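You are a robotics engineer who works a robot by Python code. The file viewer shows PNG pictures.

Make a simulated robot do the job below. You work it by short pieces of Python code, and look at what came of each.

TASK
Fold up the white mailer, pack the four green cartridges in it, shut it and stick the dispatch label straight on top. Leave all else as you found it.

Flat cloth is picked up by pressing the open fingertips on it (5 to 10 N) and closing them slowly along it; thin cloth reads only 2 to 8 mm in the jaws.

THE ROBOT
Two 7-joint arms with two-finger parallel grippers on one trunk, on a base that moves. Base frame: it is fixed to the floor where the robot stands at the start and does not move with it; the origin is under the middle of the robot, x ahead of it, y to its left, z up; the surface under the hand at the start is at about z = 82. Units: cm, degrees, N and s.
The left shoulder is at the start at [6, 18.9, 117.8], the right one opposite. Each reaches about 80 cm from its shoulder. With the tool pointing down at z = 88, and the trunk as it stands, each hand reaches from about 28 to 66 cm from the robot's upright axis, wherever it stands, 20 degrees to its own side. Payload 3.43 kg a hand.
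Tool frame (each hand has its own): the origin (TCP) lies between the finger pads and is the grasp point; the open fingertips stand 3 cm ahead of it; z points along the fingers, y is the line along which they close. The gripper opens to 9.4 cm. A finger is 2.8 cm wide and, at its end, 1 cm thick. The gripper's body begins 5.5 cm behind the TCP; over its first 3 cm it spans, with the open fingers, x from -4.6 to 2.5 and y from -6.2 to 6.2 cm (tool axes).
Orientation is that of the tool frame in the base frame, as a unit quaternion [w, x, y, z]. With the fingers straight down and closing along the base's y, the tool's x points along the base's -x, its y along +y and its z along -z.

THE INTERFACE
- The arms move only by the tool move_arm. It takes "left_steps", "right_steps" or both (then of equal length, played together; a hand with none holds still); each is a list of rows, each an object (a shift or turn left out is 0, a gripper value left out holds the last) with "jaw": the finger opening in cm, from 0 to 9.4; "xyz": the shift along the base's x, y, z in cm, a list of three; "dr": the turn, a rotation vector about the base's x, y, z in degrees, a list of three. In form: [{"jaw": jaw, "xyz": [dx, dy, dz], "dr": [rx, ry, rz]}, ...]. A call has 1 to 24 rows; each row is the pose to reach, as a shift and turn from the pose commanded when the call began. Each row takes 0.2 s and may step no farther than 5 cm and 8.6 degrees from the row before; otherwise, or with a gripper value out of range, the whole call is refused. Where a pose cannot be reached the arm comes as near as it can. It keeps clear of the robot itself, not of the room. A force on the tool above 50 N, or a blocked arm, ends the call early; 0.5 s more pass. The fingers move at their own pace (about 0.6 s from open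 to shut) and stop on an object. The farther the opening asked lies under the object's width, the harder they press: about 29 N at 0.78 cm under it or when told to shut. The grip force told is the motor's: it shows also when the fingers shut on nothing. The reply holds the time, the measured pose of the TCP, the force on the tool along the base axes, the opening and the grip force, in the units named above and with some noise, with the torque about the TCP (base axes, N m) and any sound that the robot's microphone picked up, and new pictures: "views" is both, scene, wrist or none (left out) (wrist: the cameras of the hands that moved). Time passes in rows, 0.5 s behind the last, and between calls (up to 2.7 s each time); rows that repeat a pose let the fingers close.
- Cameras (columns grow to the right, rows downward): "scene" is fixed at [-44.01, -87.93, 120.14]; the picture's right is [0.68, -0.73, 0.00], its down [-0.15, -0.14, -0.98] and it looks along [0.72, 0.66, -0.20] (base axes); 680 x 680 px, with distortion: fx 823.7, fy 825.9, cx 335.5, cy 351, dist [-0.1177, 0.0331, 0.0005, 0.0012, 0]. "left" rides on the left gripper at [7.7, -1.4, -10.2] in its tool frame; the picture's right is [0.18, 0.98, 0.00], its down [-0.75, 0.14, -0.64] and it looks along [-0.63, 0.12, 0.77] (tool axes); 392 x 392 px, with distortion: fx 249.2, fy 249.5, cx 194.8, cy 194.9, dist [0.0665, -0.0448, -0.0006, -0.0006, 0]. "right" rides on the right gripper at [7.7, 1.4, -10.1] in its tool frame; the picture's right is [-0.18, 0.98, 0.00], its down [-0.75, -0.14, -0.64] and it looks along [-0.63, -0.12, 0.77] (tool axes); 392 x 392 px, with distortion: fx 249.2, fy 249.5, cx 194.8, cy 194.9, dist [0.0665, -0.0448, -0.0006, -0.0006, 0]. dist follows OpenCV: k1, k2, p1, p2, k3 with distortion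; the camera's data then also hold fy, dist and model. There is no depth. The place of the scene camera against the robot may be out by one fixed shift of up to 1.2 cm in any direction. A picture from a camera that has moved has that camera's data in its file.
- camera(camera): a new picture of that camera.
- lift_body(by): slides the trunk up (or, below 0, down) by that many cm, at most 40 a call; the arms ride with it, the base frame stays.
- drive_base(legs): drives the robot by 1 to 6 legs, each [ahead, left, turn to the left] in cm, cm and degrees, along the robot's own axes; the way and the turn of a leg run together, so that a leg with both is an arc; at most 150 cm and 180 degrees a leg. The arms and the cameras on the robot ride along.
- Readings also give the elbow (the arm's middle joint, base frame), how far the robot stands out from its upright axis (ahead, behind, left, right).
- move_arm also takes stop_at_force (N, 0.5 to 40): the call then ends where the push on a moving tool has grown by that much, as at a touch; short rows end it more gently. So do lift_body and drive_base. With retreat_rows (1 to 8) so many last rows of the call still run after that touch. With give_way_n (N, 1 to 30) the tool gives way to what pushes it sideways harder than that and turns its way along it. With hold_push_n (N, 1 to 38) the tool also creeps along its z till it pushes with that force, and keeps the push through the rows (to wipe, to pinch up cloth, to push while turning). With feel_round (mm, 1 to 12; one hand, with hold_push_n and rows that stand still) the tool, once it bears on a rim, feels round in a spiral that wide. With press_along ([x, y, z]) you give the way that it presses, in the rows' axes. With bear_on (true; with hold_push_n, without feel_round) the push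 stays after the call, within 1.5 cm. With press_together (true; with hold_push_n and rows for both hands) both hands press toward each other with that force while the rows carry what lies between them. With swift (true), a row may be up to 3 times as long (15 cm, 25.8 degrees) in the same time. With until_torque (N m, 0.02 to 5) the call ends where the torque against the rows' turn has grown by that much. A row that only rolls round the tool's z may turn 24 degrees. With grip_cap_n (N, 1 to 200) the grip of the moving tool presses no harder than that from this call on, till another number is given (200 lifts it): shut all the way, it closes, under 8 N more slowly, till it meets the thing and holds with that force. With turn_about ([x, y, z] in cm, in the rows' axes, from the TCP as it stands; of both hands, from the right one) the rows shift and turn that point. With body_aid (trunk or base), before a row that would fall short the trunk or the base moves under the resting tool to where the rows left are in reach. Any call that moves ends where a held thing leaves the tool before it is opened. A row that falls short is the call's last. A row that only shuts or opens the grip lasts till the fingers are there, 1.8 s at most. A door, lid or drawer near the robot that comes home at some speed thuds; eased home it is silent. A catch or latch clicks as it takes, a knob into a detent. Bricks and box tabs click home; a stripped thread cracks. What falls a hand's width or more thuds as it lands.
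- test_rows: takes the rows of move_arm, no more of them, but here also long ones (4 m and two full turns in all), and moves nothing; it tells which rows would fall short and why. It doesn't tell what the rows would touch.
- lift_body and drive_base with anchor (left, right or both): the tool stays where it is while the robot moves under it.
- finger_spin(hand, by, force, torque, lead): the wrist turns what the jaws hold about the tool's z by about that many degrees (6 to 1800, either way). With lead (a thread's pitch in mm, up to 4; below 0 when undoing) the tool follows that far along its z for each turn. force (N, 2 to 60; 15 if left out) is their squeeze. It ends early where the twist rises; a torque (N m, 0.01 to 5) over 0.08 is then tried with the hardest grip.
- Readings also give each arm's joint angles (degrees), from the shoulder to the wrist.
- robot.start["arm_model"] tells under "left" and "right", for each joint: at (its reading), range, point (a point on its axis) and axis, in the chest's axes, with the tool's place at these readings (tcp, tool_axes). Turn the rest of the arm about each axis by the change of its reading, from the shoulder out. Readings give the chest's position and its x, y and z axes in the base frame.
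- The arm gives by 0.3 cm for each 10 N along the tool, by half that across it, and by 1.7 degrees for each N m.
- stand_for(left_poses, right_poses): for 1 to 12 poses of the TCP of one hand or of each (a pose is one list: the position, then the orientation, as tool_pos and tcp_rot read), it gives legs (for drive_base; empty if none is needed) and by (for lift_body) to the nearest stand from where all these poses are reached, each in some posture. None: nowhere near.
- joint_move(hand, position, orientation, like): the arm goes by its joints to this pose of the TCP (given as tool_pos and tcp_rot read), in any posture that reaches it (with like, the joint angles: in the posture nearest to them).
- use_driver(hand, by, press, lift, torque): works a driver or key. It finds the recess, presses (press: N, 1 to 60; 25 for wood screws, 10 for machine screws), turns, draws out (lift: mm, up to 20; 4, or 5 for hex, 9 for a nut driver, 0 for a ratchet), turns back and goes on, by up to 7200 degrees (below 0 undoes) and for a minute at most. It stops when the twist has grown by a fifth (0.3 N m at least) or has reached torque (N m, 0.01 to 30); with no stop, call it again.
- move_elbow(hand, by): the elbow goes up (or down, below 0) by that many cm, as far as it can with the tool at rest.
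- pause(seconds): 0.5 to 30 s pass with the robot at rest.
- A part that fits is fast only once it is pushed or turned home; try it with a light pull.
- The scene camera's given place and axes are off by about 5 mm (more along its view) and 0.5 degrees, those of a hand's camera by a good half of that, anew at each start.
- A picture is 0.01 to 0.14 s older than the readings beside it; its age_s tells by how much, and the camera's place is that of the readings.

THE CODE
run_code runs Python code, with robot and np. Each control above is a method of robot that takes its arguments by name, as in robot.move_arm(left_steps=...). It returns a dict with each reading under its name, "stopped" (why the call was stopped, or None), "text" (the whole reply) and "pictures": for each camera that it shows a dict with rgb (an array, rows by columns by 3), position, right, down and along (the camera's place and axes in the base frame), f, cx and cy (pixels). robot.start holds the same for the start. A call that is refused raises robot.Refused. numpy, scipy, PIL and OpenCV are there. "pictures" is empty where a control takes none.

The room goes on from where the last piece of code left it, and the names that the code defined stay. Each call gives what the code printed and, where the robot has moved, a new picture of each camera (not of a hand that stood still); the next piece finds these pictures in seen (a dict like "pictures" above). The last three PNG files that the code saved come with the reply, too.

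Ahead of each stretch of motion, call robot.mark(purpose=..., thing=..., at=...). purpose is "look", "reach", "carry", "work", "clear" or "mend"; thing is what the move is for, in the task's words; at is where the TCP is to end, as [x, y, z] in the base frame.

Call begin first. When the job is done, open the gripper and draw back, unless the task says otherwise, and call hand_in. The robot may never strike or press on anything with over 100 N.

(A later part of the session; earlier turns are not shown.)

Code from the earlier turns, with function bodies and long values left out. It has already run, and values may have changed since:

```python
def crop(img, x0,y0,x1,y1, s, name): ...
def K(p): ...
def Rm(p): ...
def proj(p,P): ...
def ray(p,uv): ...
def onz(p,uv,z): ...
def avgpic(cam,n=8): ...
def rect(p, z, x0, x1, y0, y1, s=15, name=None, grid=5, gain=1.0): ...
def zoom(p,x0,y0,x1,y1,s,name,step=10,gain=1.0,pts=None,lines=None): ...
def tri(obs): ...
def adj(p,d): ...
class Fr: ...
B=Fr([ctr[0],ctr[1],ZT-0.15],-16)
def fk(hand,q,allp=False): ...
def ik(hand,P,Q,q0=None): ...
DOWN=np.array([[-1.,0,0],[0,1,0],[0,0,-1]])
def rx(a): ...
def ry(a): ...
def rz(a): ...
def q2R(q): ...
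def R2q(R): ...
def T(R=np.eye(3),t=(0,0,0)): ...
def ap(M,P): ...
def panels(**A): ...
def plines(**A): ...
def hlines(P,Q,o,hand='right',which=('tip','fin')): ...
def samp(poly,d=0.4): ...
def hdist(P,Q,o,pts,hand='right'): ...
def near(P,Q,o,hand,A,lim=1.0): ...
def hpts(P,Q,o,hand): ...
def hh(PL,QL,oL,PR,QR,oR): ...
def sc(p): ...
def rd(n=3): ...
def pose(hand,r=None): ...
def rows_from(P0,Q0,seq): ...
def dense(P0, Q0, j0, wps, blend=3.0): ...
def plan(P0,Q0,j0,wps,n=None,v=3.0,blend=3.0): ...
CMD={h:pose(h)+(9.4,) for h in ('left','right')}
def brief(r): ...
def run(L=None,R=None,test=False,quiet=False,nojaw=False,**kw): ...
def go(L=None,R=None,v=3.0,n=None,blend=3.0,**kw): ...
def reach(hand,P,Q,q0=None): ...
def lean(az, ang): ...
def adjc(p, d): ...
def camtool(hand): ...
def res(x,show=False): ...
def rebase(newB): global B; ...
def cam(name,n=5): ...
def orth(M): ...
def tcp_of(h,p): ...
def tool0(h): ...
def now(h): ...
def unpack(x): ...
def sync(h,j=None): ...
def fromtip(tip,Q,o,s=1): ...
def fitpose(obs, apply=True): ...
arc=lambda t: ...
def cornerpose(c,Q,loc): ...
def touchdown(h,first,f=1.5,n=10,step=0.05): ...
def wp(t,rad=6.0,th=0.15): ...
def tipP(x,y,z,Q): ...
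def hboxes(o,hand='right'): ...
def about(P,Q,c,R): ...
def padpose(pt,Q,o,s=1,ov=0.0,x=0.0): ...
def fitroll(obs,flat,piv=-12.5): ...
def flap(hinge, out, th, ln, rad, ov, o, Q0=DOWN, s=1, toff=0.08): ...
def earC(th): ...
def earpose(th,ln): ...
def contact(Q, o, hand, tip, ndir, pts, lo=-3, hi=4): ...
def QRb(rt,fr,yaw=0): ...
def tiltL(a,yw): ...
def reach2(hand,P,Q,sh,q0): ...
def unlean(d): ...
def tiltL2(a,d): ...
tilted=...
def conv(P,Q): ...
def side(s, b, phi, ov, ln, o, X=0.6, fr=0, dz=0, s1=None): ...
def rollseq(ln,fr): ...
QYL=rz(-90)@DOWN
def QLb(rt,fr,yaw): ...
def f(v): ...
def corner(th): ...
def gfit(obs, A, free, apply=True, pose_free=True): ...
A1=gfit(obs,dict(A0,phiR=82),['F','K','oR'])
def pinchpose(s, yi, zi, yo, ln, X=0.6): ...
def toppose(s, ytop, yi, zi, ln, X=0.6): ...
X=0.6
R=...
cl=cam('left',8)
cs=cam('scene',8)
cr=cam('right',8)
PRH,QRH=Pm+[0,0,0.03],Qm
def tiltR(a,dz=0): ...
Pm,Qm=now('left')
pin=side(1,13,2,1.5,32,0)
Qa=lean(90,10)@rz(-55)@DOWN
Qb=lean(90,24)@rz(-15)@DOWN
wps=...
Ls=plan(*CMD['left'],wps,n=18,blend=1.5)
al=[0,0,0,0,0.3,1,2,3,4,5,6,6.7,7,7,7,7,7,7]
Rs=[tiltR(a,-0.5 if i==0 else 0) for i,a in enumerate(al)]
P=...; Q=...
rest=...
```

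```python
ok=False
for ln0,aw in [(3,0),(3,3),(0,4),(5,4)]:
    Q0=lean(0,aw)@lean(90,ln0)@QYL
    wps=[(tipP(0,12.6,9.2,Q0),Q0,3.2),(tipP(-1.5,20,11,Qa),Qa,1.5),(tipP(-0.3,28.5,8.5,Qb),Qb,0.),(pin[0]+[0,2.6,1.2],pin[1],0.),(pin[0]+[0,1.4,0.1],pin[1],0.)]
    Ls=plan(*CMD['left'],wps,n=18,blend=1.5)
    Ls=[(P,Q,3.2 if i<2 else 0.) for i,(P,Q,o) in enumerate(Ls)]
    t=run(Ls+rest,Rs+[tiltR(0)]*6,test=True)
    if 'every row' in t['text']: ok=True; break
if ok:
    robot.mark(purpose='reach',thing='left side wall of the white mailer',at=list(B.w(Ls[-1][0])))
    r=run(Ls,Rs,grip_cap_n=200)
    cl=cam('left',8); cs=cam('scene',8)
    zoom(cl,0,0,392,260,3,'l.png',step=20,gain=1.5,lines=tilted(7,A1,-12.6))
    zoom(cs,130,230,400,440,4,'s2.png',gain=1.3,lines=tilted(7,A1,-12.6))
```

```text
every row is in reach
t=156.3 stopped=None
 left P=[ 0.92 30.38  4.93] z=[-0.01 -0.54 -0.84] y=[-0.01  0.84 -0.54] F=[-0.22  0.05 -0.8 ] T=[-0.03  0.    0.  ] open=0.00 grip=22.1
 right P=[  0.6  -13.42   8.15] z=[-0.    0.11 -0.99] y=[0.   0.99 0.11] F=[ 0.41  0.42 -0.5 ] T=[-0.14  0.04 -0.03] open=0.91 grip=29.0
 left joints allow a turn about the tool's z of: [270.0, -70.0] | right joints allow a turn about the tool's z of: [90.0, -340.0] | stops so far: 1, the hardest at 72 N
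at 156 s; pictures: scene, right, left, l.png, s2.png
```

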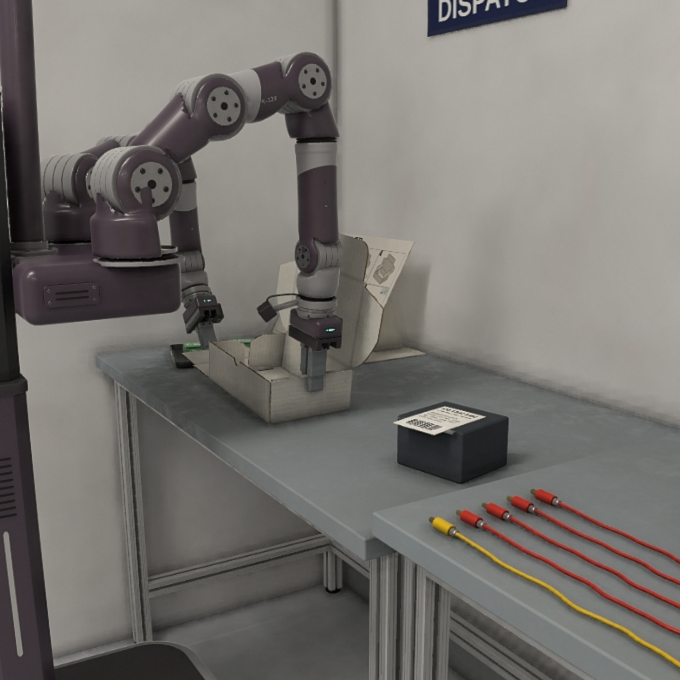

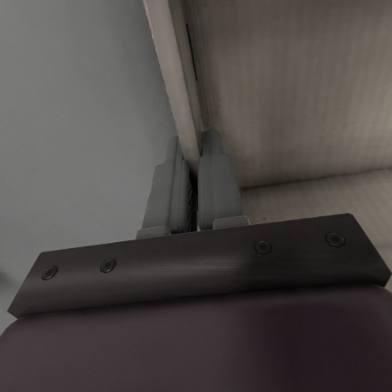

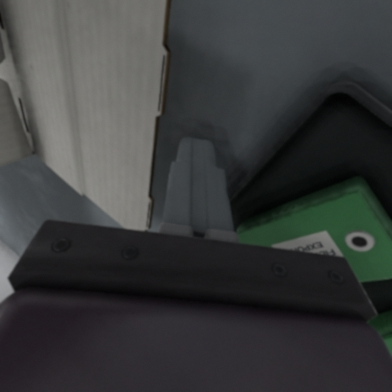

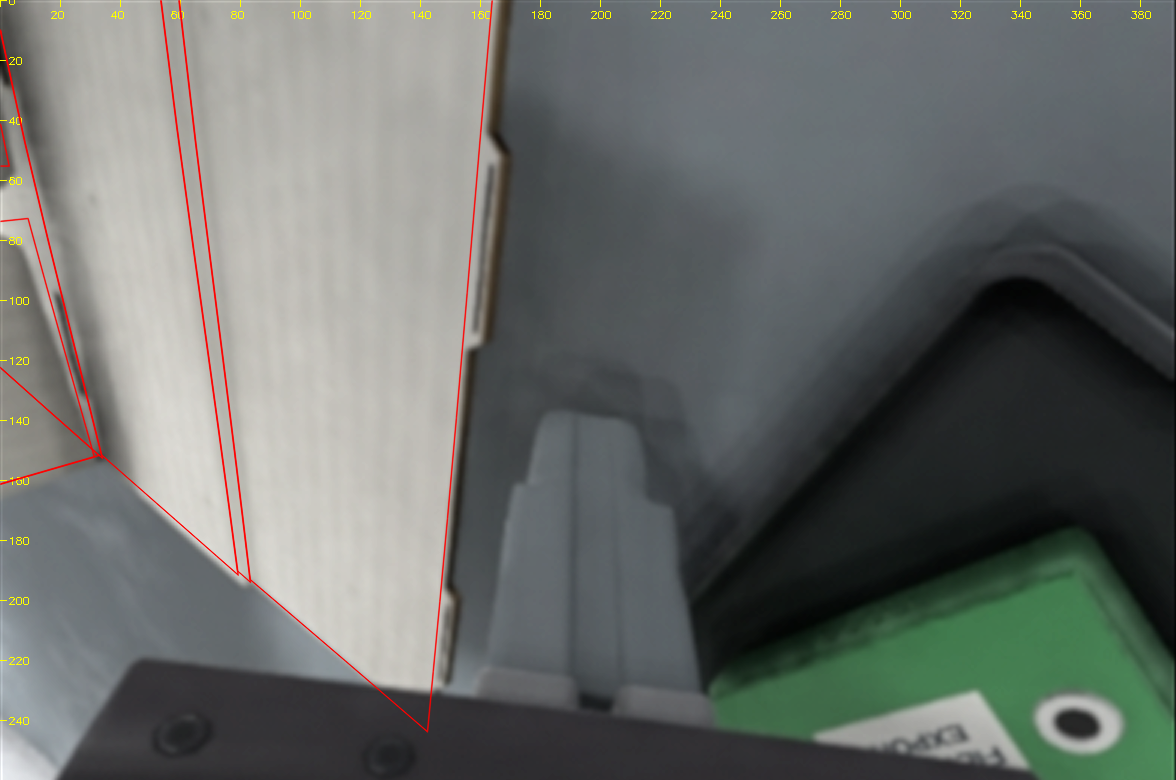

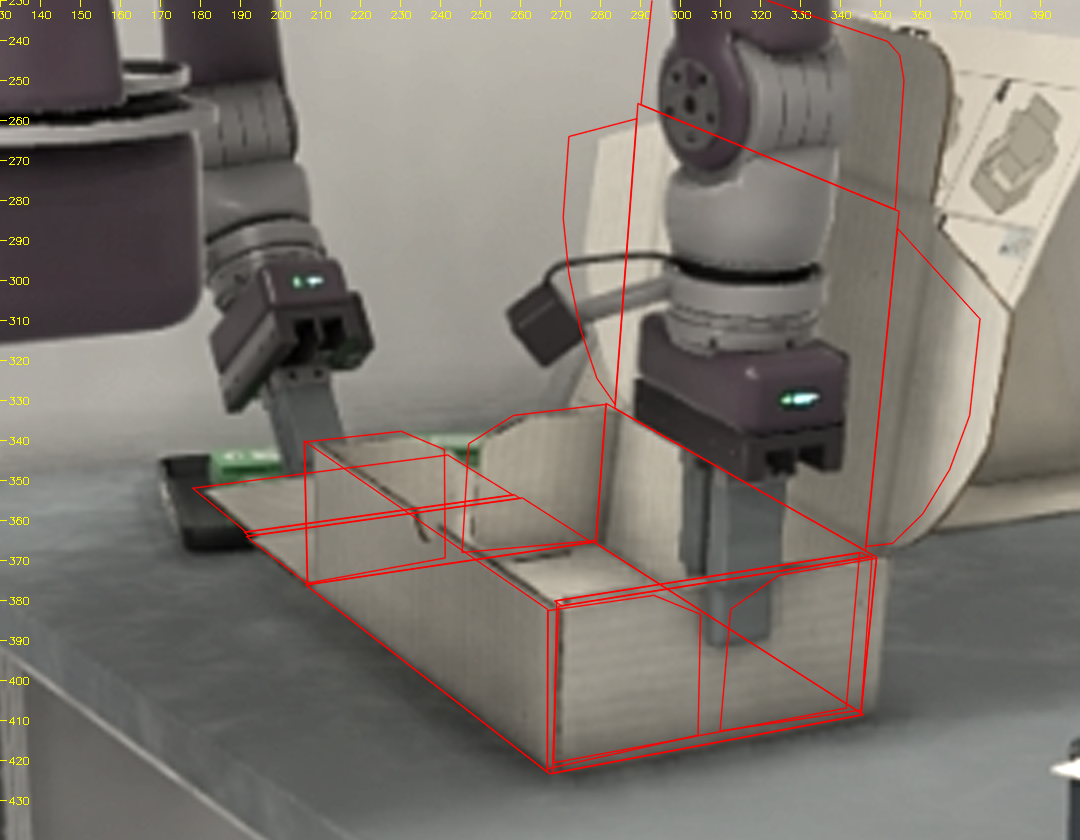

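```python
def sideT(a,b,ph,ov,ln,o,X=0.5):
    P,Q,o=side(1,b,ph,ov,ln+a,o,X=X); P,Q=about(P,Q,[0,-12.6,0],rx(a)); return P+[0,0.1,0],Q,o
CMD['left']=(0.5*(CMD['left'][0]+now('left')[0]),CMD['left'][1],0.)
tab=[(7,-1.5,0,1.6,32,0),(6.5,3,2,1.55,32,0),(5,8,7,1.5,33,0),(3,14,13,1.5,33,0),(1,21,17,1.5,33,0),(0,29,20,1.5,31,0),(0,37,22,1.5,28,0.6),(0,45,22,1.5,23,1.8),(0,54,22,1.5,18,3.0),(0,63,22,1.5,14,4.2),(0,72,22,1.55,10,5.4),(0,80,22,1.6,7,6.4),(0,86,23,1.6,6,7),(0,90,27,1.65,6,7),(0,90,38,1.75,6,7),(0,90,52,1.85,7,7),(0,90,66,1.9,8,7),(0,90,76,1.9,8,7)]
Ls=[sideT(*t_) for t_ in tab]
Rs=[tiltR(t_[0],-0.1 if t_[0]==0 else 0) for t_ in tab]
for (P,Q,o),t_ in zip(Ls,tab):
    print(P,(P+Q@[0,-o/2,3]).round(1),[s for s in near(P,Q,o,'left',dict(A1,oL=t_[1],sL=t_[2]/2,iL=t_[2]/2),0.8) if 'iL' not in s] if t_[0]==0 else '')
t=run(Ls,Rs,test=True)
if 'every row' in t['text']:
    robot.mark(purpose='work',thing='left side wall of the white mailer (raise and roll over the ears)',at=list(B.w(Ls[-1][0])))
    r=run(Ls,Rs)
    A1.update(oL=90,sL=38,iL=38)
    cl=cam('left',8); cs=cam('scene',8)
    zoom(cl,0,0,392,260,3,'l.png',step=20,gain=1.5,lines=plines(**A1))
    zoom(cs,160,260,380,440,5,'s2.png',gain=1.3,lines=plines(**A1))
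```

```text
[ 0.5  29.48  5.21] [ 0.5 27.9  2.7] 
[ 0.5  29.35  6.37] [ 0.5 27.8  3.8] 
[ 0.5  29.07  7.3 ] [ 0.5 27.4  4.8] 
[ 0.5  28.44  8.18] [ 0.5 26.8  5.7] 
[ 0.5  27.57  8.96] [ 0.5 25.9  6.4] 
[ 0.5  26.22 10.42] [ 0.5 24.7  7.8] []
[ 0.5  24.77 12.08] [ 0.5 23.1  9.6] []
[ 0.5  23.58 13.33] [ 0.5 21.6 10.9] []
[ 0.5  22.1  14.52] [ 0.5 19.8 12.1] []
[ 0.5  20.52 15.41] [ 0.5 17.8 13. ] []
[ 0.5  18.85 16.01] [ 0.5 15.7 13.5] []
[ 0.5  17.31 16.27] [ 0.5 13.8 13.7] []
[ 0.5  16.03 16.23] [ 0.5 12.2 13.6] []
[ 0.5  14.71 15.89] [ 0.5 10.9 13.3] []
[ 0.5  13.78 15.22] [ 0.5 10.  12.6] []
[ 0.5  12.85 14.08] [ 0.5  9.  11.5] []
[ 0.5  12.16 12.8 ] [ 0.5  8.3 10.3] []
[ 0.5  11.79 11.87] [0.5 7.9 9.4] []
every row is in reach
t=160.2 stopped=None
 left P=[ 0.8  11.45 12.24] z=[-0.   -0.15 -0.99] y=[-0.01  0.99 -0.15] F=[ 0.39 -0.31  2.1 ] T=[-0.16 -0.01  0.02] open=7.00 grip=0.9
 right P=[  0.45 -12.26   8.1 ] z=[ 0. -0. -1.] y=[ 0.  1. -0.] F=[-0.77 -0.2   1.4 ] T=[-0.08  0.08  0.03] open=0.91 grip=29.1
 left joints allow a turn about the tool's z of: [340.0, -60.0] | right joints allow a turn about the tool's z of: [320.0, -340.0] | stops so far: 1, the hardest at 72 N
at 160 s; pictures: scene, right, left, l.png, s2.png
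```

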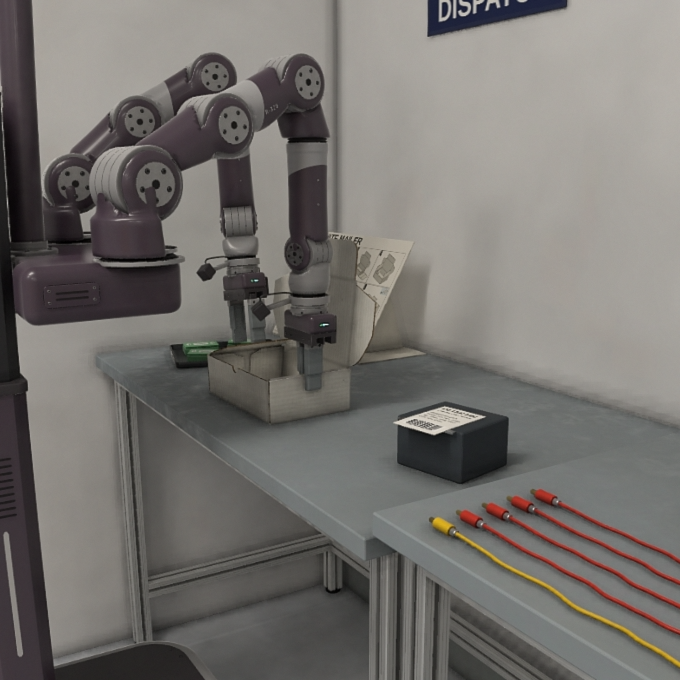

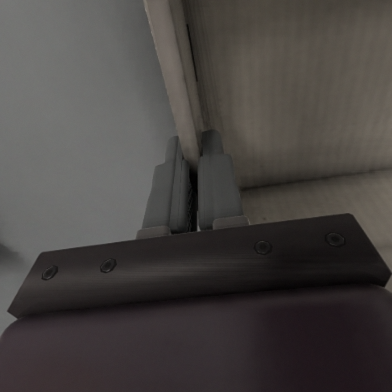

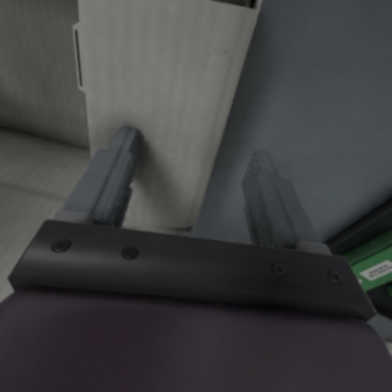

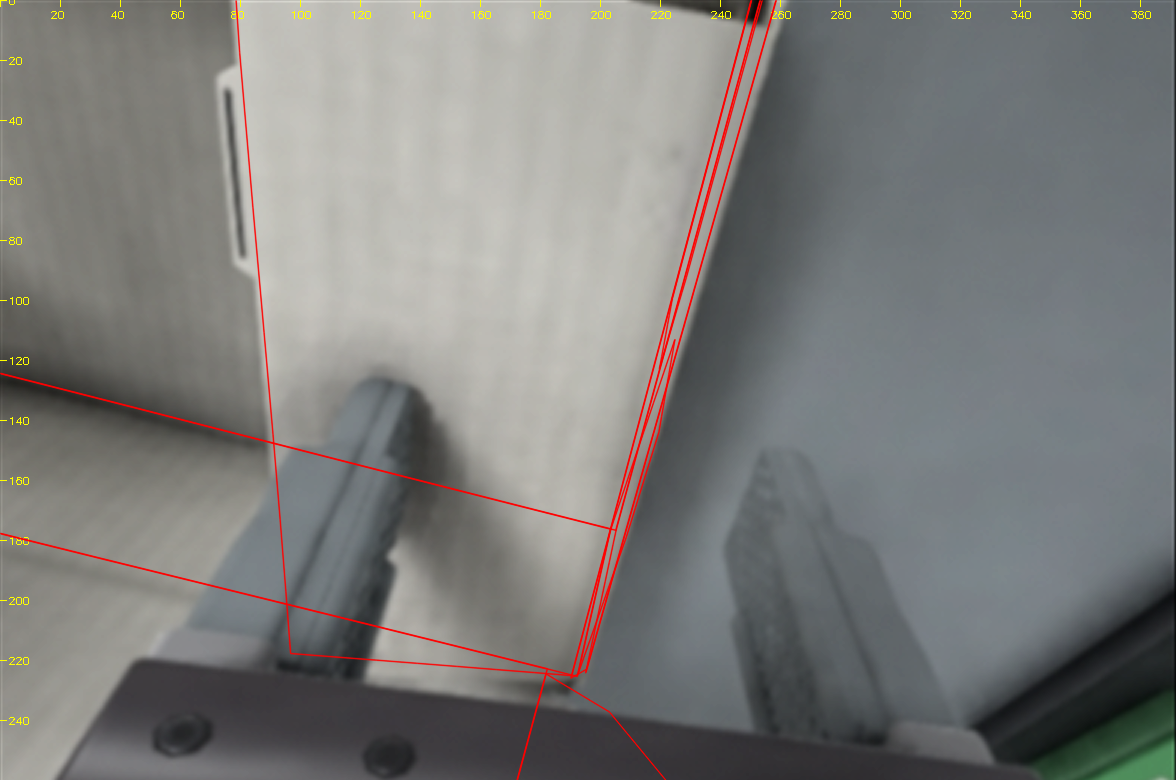

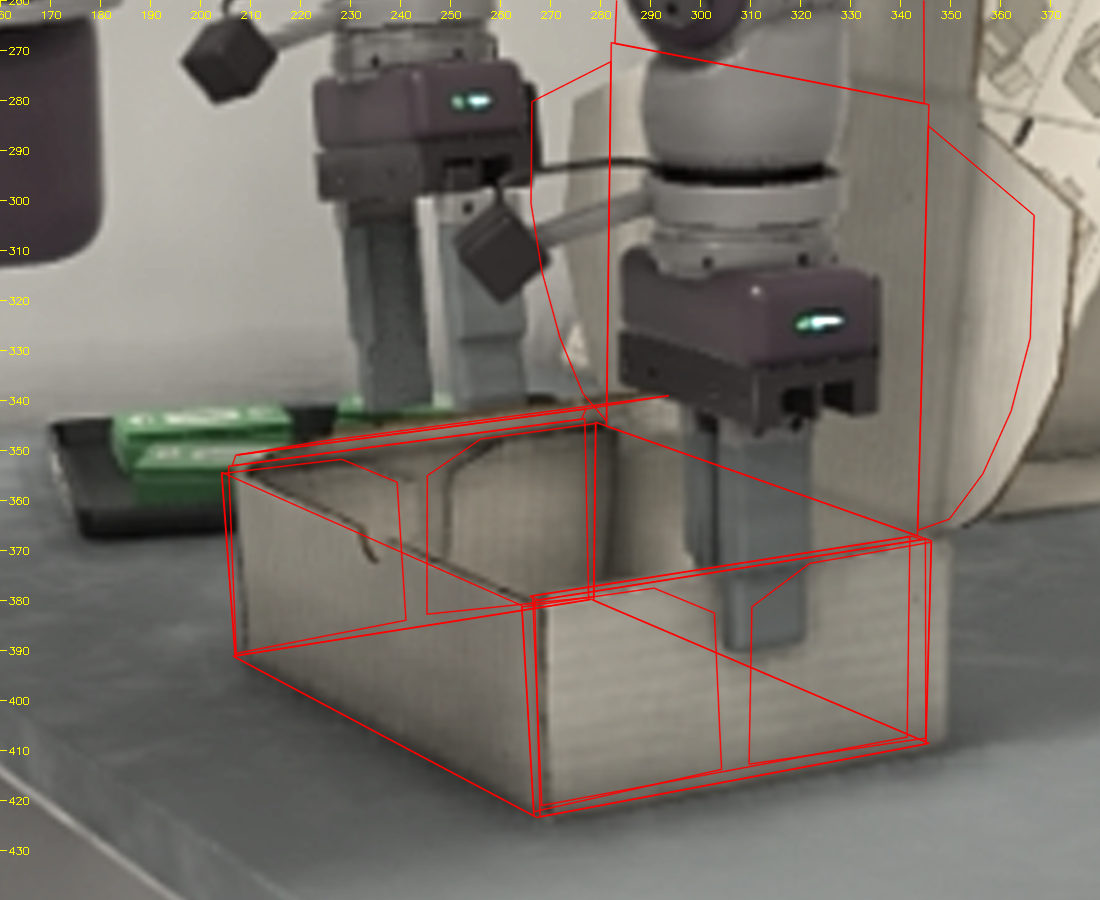

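```python
cr=cam('right',8)
obs=[(cs,'base',[-7.98,-12.5,-0.08],(269.3,423.5)),(cs,'base',[8.05,-12.4,-0.08],(349.3,409)),(cs,'base',[-8.05,12.3,-0.08],(209,391.5)),
 (cl,'base',[[7.9,-12,0.05],[7.9,12,0.05]],(0,127)),(cl,'base',[[7.9,-12,0.05],[7.9,12,0.05]],(87,149.5)),
 (cl,'oL',[[7.55,-7.9,-0.08],[7.55,7.9,-0.08]],(261.5,5)),(cl,'oL',[[7.55,-7.9,-0.08],[7.55,7.9,-0.08]],(196,225)),
 (cr,'base',[[7.9,-12,0.05],[7.9,12,0.05]],(245,188)),(cr,'base',[[7.9,-12,0.05],[7.9,12,0.05]],(390,169)),
 (cr,'oR',[[7.55,-7.9,-0.08],[7.55,7.9,-0.08]],(141.5,0)),(cr,'oR',[[7.55,-7.9,-0.08],[7.55,7.9,-0.08]],(177,130))]
A1=gfit(obs,A1,['oL'])
cl=cam('left',8); cs=cam('scene',8); cr=cam('right',8)
zoom(cl,0,0,392,260,3,'l.png',step=20,gain=1.5,lines=plines(**A1))
zoom(cr,0,0,392,260,3,'r.png',step=20,gain=1.5,lines=plines(**A1))
zoom(cs,160,260,380,440,5,'s2.png',gain=1.3,lines=plines(**A1))
print(now('left')[0],CMD['left'][0],now('right')[0],CMD['right'][0])
```

```text
pose [ 0.36 -0.33 -0.27] {'oL': np.float64(86.9)} 
res [ 0.4  0.5 -1.1  0.   0.3  0.3  0.5  0.4  0.1 -0.2 -2.  -0.   0.6 -1.   0.  -0.  -0. ]
[ 0.23 11.97 12.12] [ 0.08 12.12 11.87] [  0.2  -12.09   8.04] [  0.11 -11.82   8.01]
at 160 s; pictures: l.png, r.png, s2.png
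```

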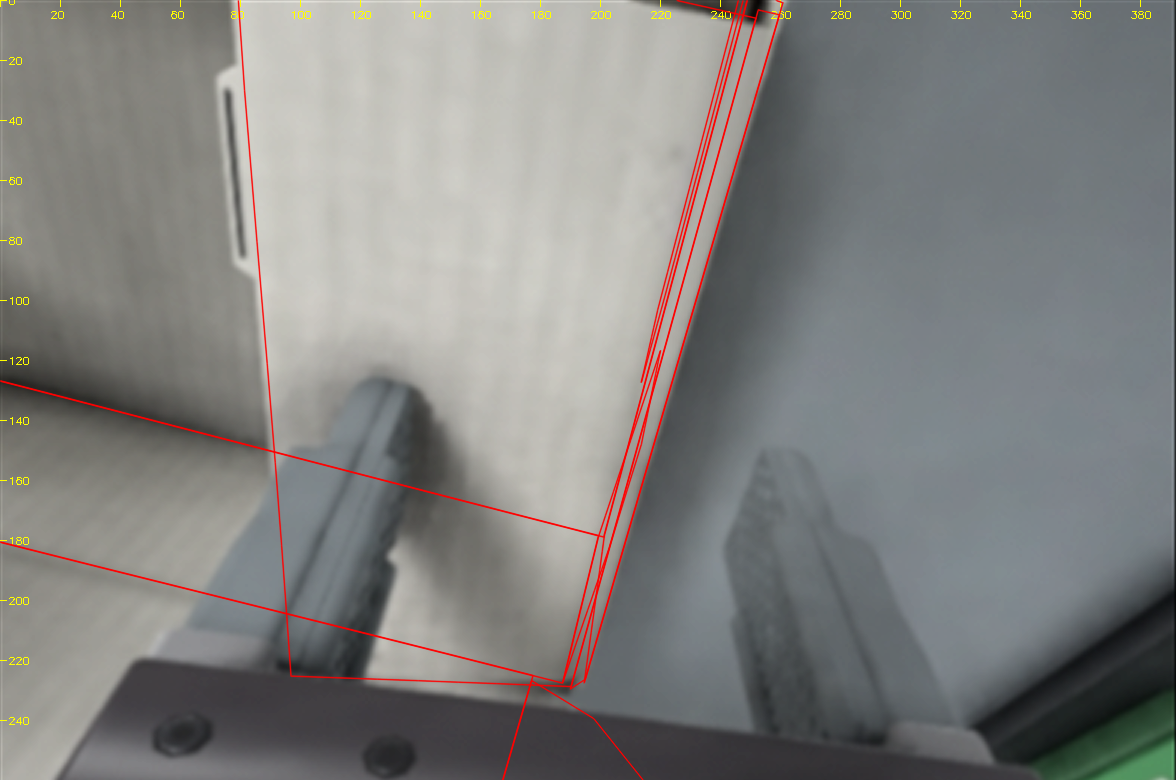

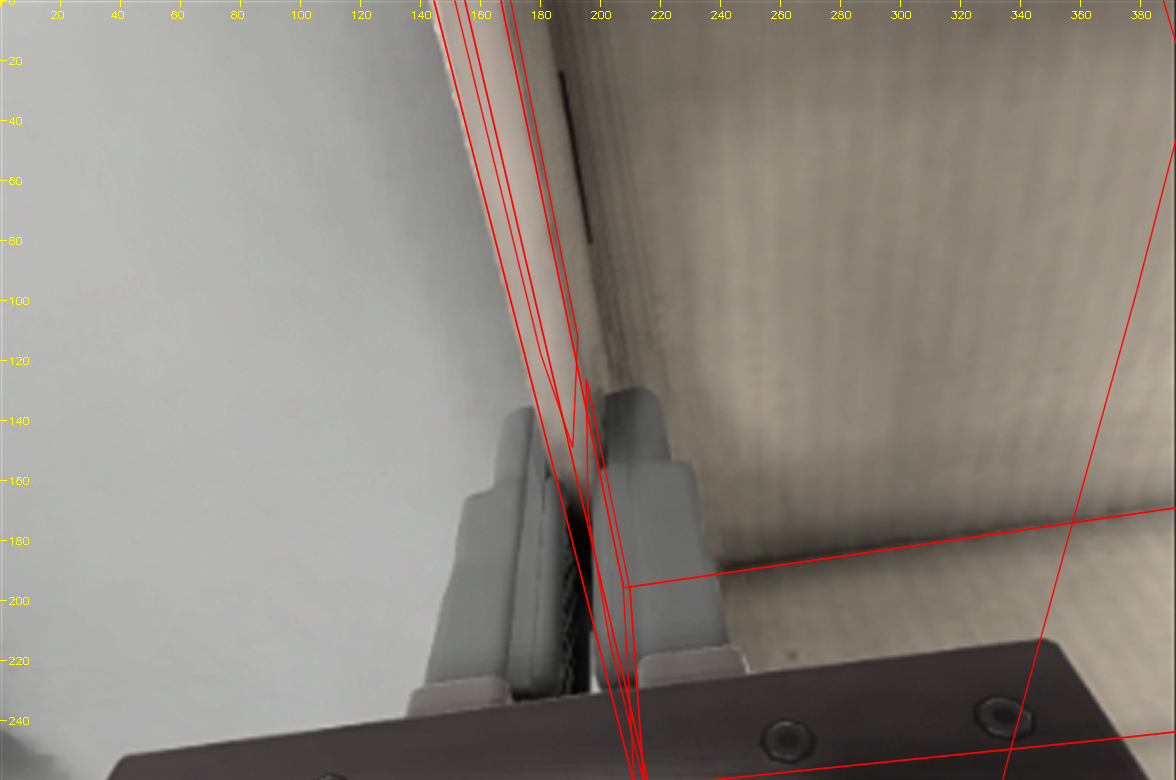

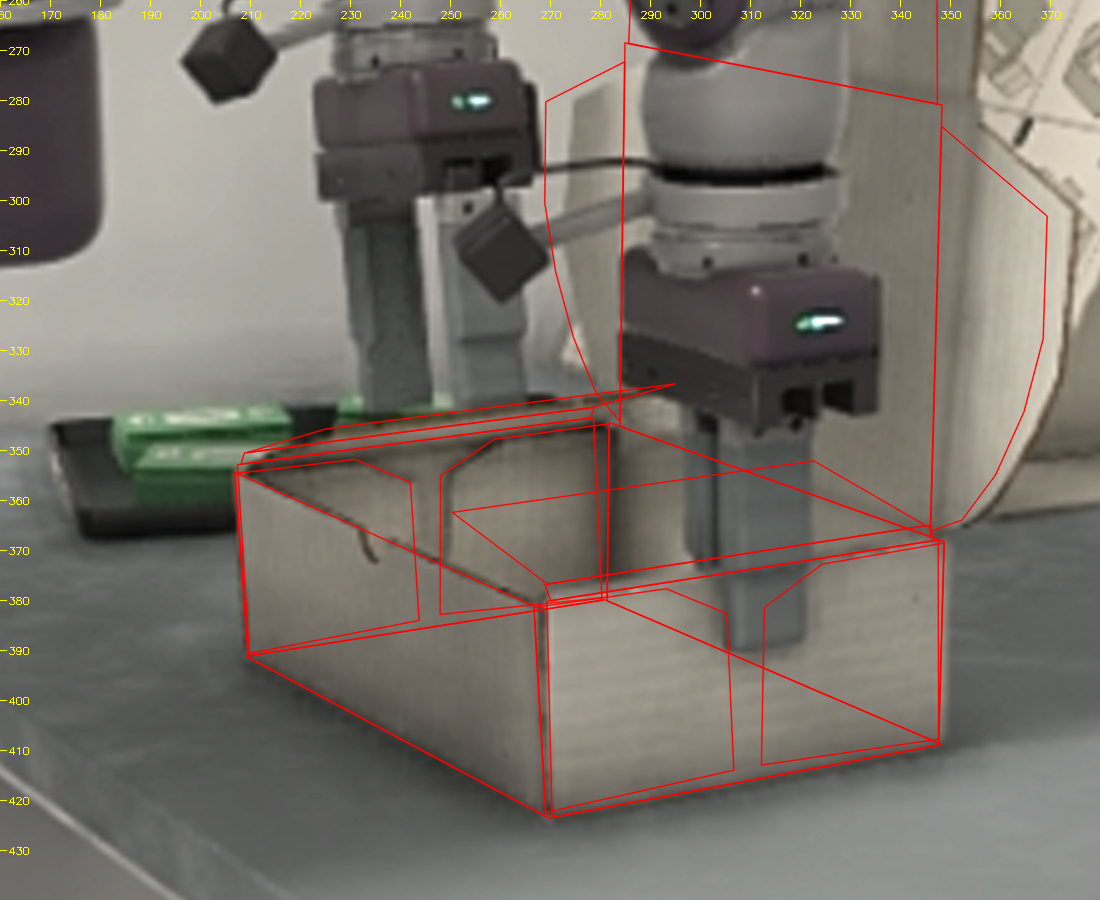

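```python
A1.pop('phiR',None); A1.update(sR=90,iR=90,K=86,oL=90)
sync('left',7.0)
X=0.3
S1=[pinchpose(1,*a,X=X) for a in [(7.7,8.3,14.3,9),(7.8,7.4,13.4,10),(8.0,6.6,12.95,11),(8.35,5.85,12.85,11.5),(8.9,5.0,12.85,11),(9.5,4.0,12.85,9)]]
S2=[toppose(1,12.8,*a,X=X) for a in [(9.9,3.0,3),(10.0,2.2,-3),(10.05,1.85,-8)]]
S3=[toppose(1,12.75,y,z,-8,X=X) for y,z in ((10.55,1.85),(11.0,1.95),(11.45,2.05),(11.9,2.1),(12.3,2.1))]
print([round(p[2],2) for p in S1+S2+S3])
js=[6.7,5.7,5.05,4.6,4.05,3.4,3.05,3.35,3.7]
seq=[(p[0],p[1],j) for p,j in zip(S1+S2,js)]
seq[6]=(seq[6][0],seq[6][1],3.4); seq[7]=(seq[7][0],seq[7][1],3.4)
t=run(L=seq+S3+[(np.array([X,12.3,8.6]),DOWN,2)],test=True)
if 'every row' in t['text']:
    r=run(L=seq,stop_at_force=15)
    A1.update(sL=82,iL=82)
    cl=cam('left',8); cs=cam('scene',8)
    zoom(cl,0,0,392,260,3,'l.png',step=20,gain=1.5,lines=plines(**A1))
    zoom(cs,160,260,380,440,5,'s2.png',gain=1.3)
```

```text
[np.float64(6.68), np.float64(5.69), np.float64(5.04), np.float64(4.59), np.float64(4.02), np.float64(3.39), np.float64(2.88), np.float64(3.3), np.float64(3.74), np.float64(3.2), np.float64(2.74), np.float64(2.28), np.float64(1.83), np.float64(1.43)]
every row is in reach
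t=162.7 stopped=stopped in row 5 (left hand): the force on the tool changed by as much as was asked; the commanded pose now lies on the row's line, as far along as the tool got
 left P=[ 0.28 11.24  8.52] z=[-0.   -0.19 -0.98] y=[ 0.    0.98 -0.19] F=[ 0.41  4.35 -1.3 ] T=[ 0.03 -0.    0.04] open=4.00 grip=4.1
 right P=[  0.3  -12.28   8.13] z=[ 0.   -0.01 -1.  ] y=[ 0.    1.   -0.01] F=[ 0.38 -3.42  1.2 ] T=[ 0.03 -0.04  0.  ] open=0.91 grip=28.6
 left joints allow a turn about the tool's z of: [340.0, -90.0] | stops so far: 1, the hardest at 72 N | stopped in row 5 (left hand): the force on the tool changed by as much as was asked; the commanded pose now lies on the row's line, as far along as the tool got
at 163 s; pictures: scene, left, l.png, s2.png
```

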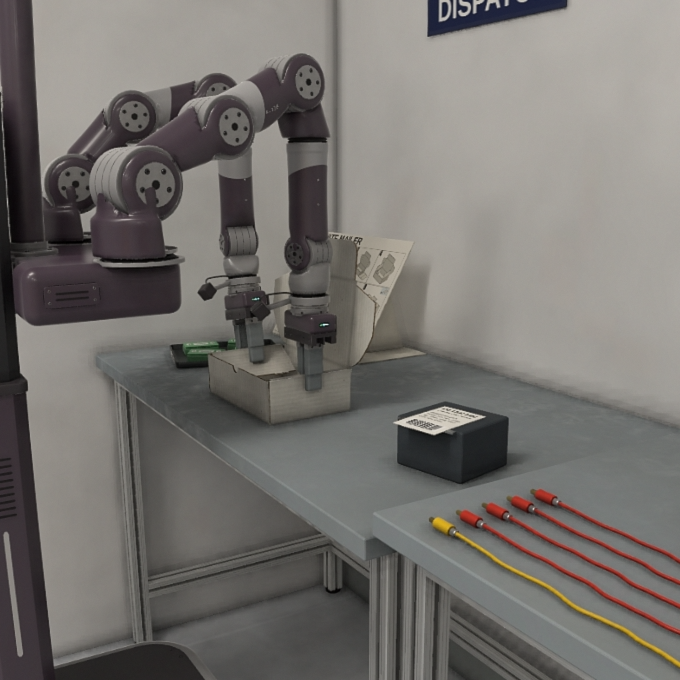

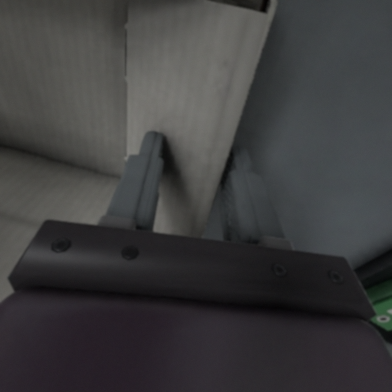

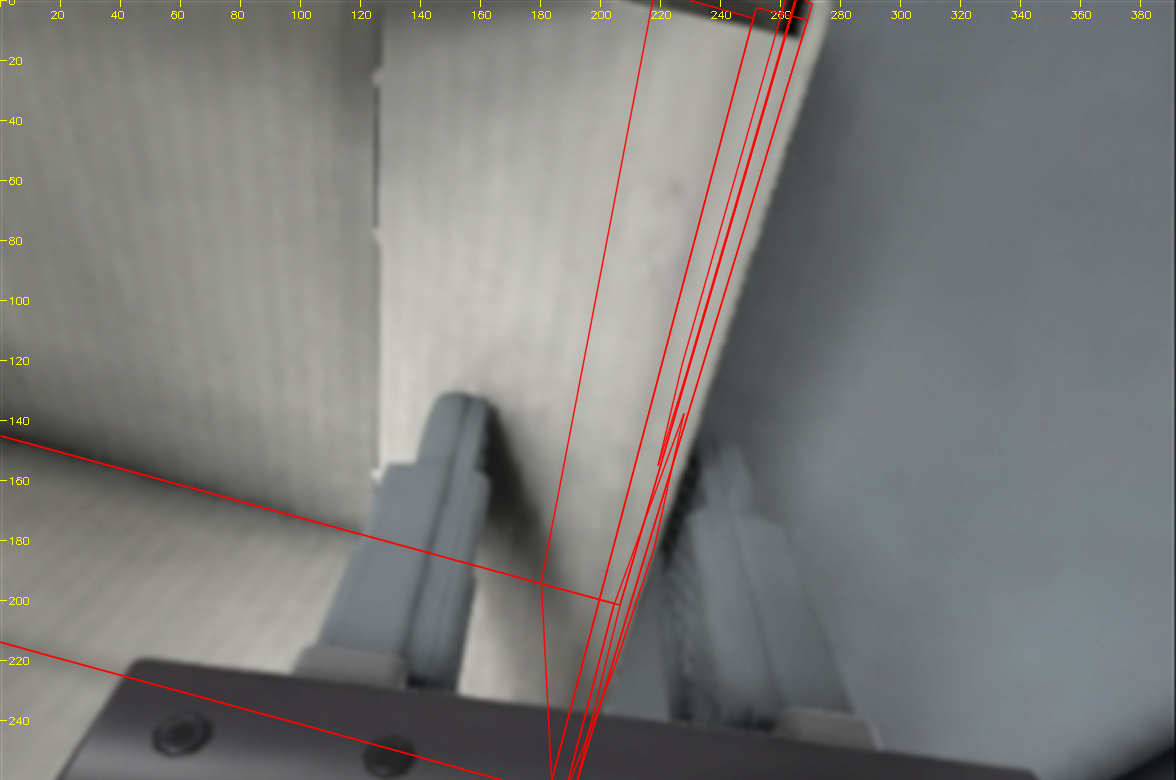

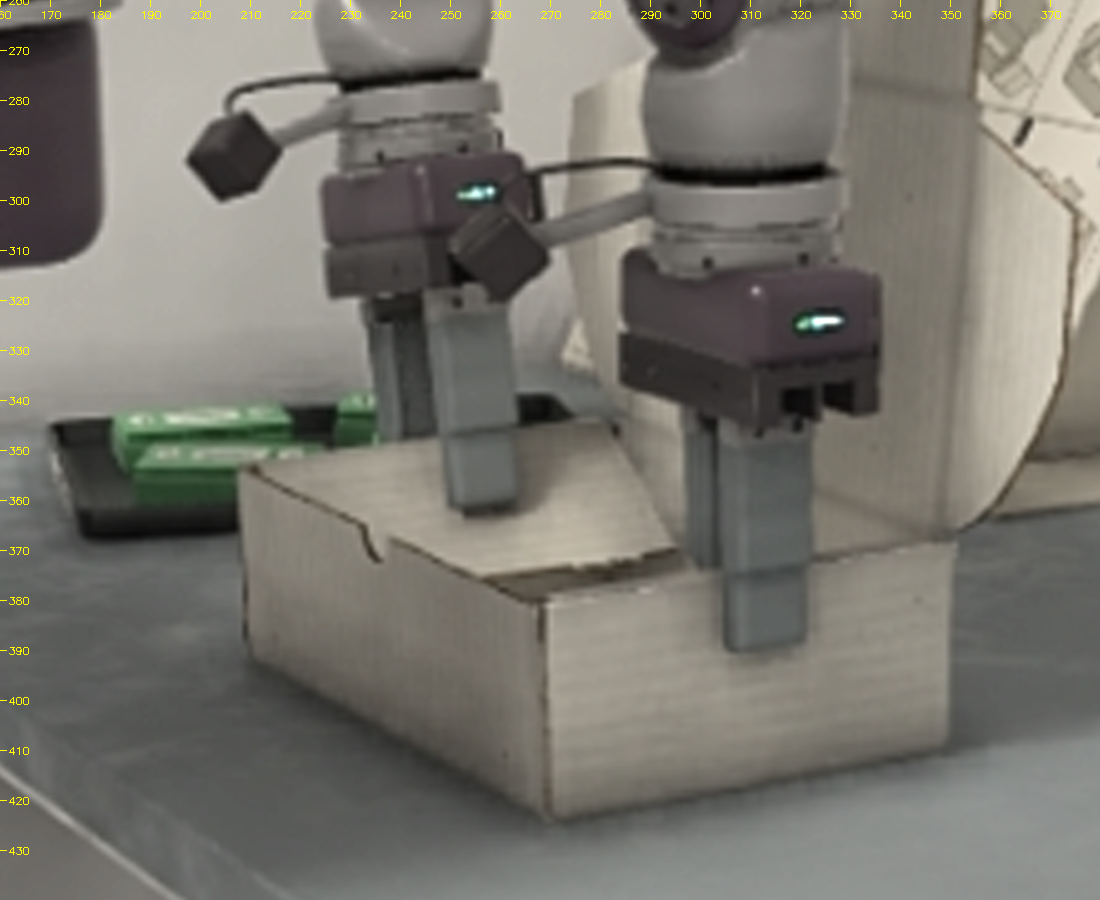

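```python
sync('left',4.05)
seq=[pinchpose(1,8.95,4.85,12.92,11,X=X)[:2]+(4.05,),pinchpose(1,9.55,4.0,12.92,9,X=X)[:2]+(3.4,)]
seq+=[toppose(1,12.72,*a,X=X)[:2]+(3.4,) for a in [(9.3,3.0,3),(9.82,2.2,-3),(10.32,1.85,-8)]]
S3=[toppose(1,12.65,y,z,-8,X=X) for y,z in ((10.7,1.9),(11.15,2.0),(11.6,2.1),(11.95,2.1),(12.3,2.05))]
print([round(p[2],2) for p in S3])
robot.mark(purpose='work',thing='left inner wall of the white mailer (press out against the ears)',at=list(B.w(S3[-1][0])))
r=run(L=seq+S3,stop_at_force=26)
A1.update(sL=90,iL=90)
cl=cam('left',12); cs=cam('scene',8)
zoom(cl,100,0,330,240,4,'l.png',step=20,gain=2.0)
zoom(cs,160,260,380,440,5,'s2.png',gain=1.3)
```

```text
[np.float64(2.94), np.float64(2.48), np.float64(2.03), np.float64(1.68), np.float64(1.34)]
t=165.6 stopped=None
 left P=[ 0.48 12.04  5.57] z=[ 0.    0.09 -1.  ] y=[0.01 1.   0.09] F=[0.99 0.16 6.9 ] T=[-1.23  0.03  0.  ] open=2.12 grip=18.5
 right P=[  0.33 -12.26   8.08] z=[ 0.   -0.01 -1.  ] y=[ 0.01  1.   -0.01] F=[ 1.33 -1.51  1.  ] T=[-0.09  0.14 -0.17] open=0.91 grip=28.9
 left joints allow a turn about the tool's z of: [270.0, -130.0] | stops so far: 1, the hardest at 72 N
at 166 s; pictures: scene, left, l.png, s2.png
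```

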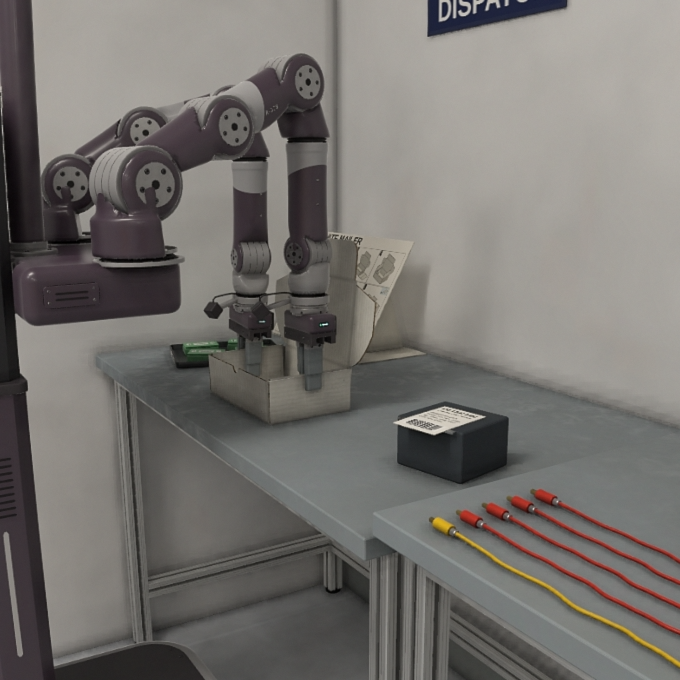

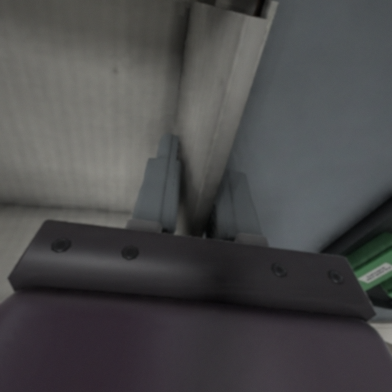

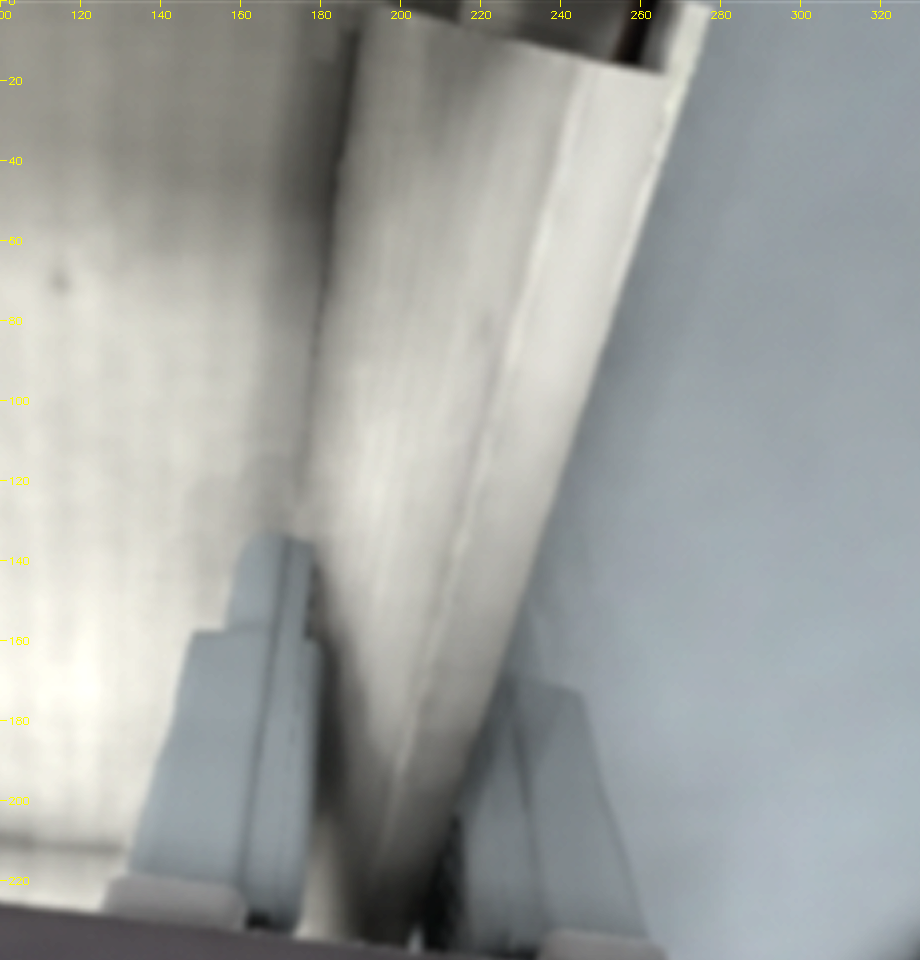

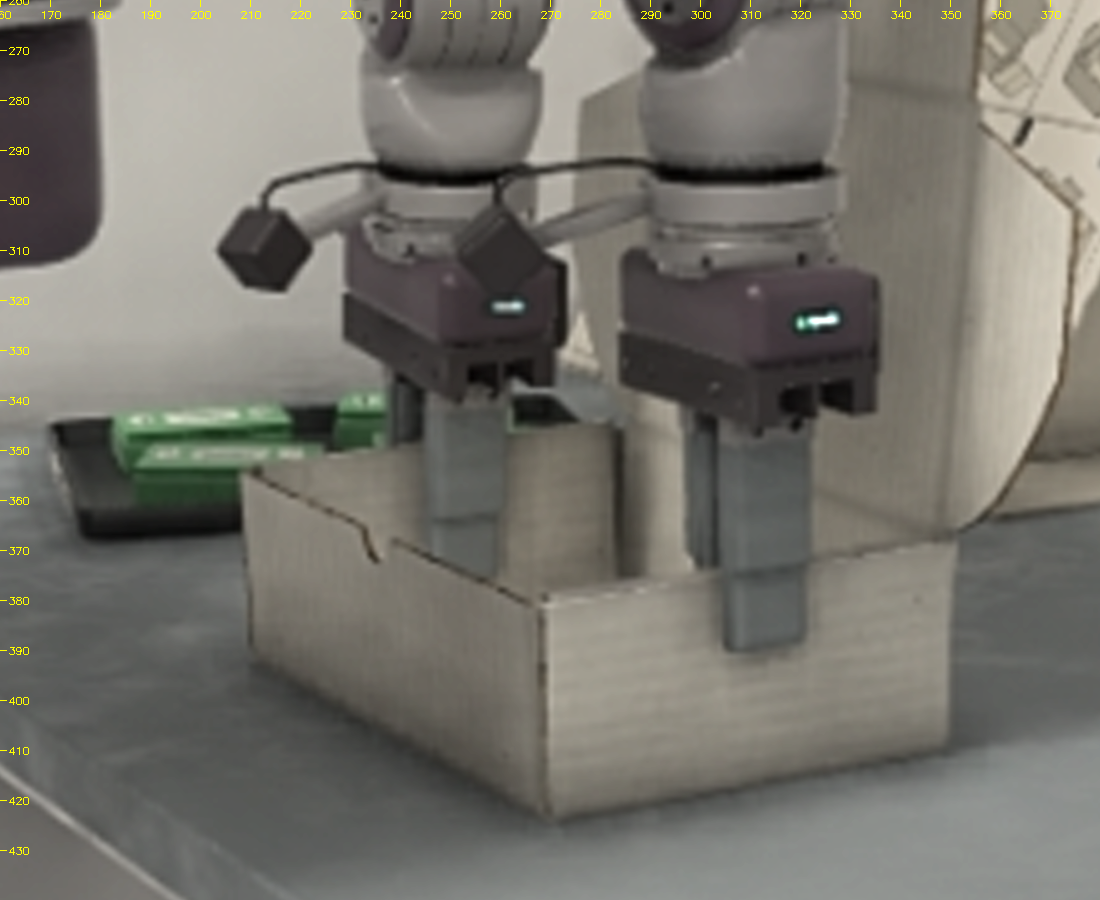

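```python
P,Q,_=CMD['left']; print(P)
R=[(P+[0,0.05,0.15],Q,0.8),(P+[0,0.12,0.2],Q,0.4),(P+[0,0.12,0.2],Q,0.4)]
r=run(L=R)
cl=cam('left',12)
zoom(cl,100,0,330,240,4,'l.png',step=20,gain=2.0)
for uv in [(190,5),(181,70),(176,125)]: print(uv,onz(cl,uv,0.25))
```

```text
[ 0.3  12.55  5.11]
t=166.7 stopped=None
 left P=[ 0.61 12.4   5.67] z=[-0.    0.1  -0.99] y=[0.01 0.99 0.1 ] F=[0.43 2.29 4.1 ] T=[-1.06 -0.05  0.  ] open=1.49 grip=25.9
 right P=[  0.33 -12.3    8.08] z=[ 0.   -0.01 -1.  ] y=[ 0.01  1.   -0.01] F=[-0.37 -1.75  0.7 ] T=[-0.1  -0.18 -0.08] open=0.90 grip=29.1
 left joints allow a turn about the tool's z of: [270.0, -130.0] | stops so far: 1, the hardest at 72 N
(190, 5) [[-6.84 11.43  0.25]]
(181, 70) [[-3.89 11.4   0.25]]
(176, 125) [[-0.57 11.54  0.25]]
at 167 s; pictures: scene, left, l.png
```

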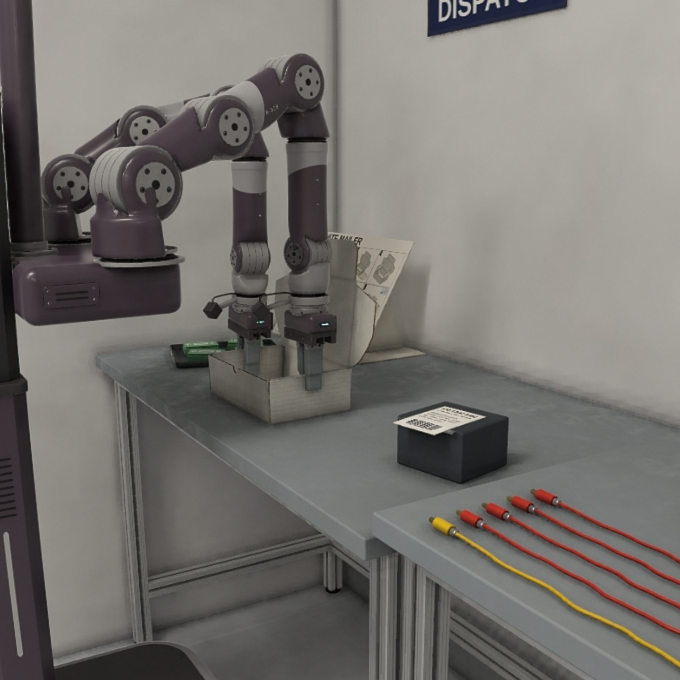

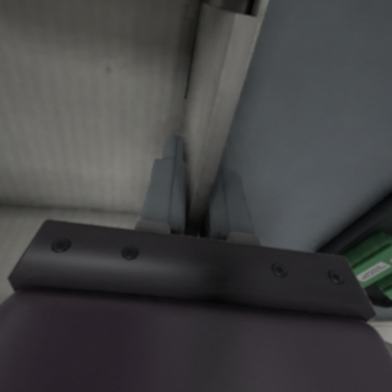

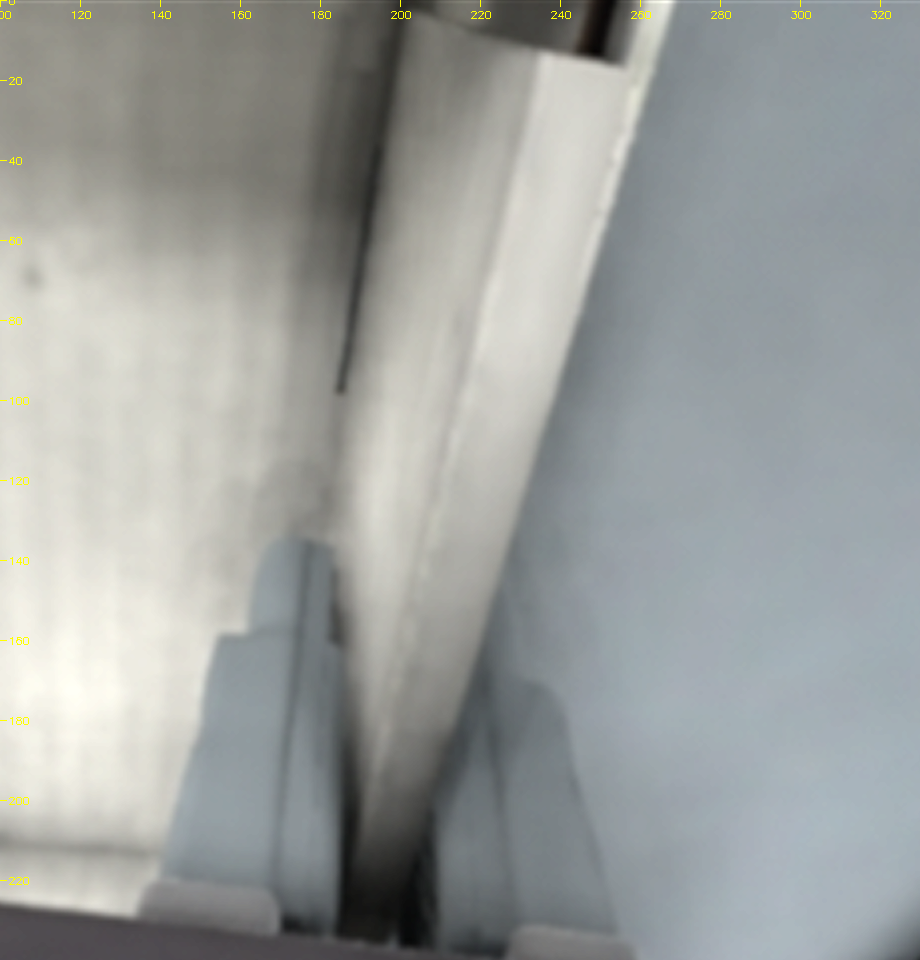

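```python
P,Q,_=CMD['left']
R=[(P+[0,-0.05,-d],Q,0.4) for d in (0.3,0.6,0.9,1.1)]
robot.mark(purpose='work',thing='left side wall (press the tabs home)',at=list(B.w([X,12.3,8.1])))
r=run(L=R,grip_cap_n=8)
cl=cam('left',12)
zoom(cl,100,0,330,240,4,'l.png',step=20,gain=2.0)
print(now('left'))
for uv in [(232,17),(263,17),(190,200),(208,200)]: print(uv,onz(cl,uv,7.7))
```

```text
t=167.7 stopped=None
 left P=[ 0.35 12.27  4.72] z=[-0.    0.11 -0.99] y=[0.01 0.99 0.11] F=[-1.77  2.02 11.8 ] T=[-0.5   0.02 -0.03] open=1.77 grip=8.4
 right P=[  0.14 -12.23   8.13] z=[ 0.   -0.01 -1.  ] y=[ 0.01  1.   -0.01] F=[ 1.73 -3.06  4.4 ] T=[-0.14  0.35 -0.15] open=0.91 grip=28.7
 left joints allow a turn about the tool's z of: [280.0, -130.0] | heard: click, click | stops so far: 1, the hardest at 72 N
(array([ 0.41, 12.3 ,  4.7 ]), array([[-1.  ,  0.01, -0.  ],
       [ 0.01,  0.99,  0.11],
       [ 0.  ,  0.11, -0.99]]))
(232, 17) [[-7.3  11.61  7.7 ]]
(263, 17) [[-7.43 12.37  7.7 ]]
(190, 200) [[-1.35 11.58  7.7 ]]
(208, 200) [[-1.41 12.3   7.7 ]]
at 168 s; pictures: scene, left, l.png
```

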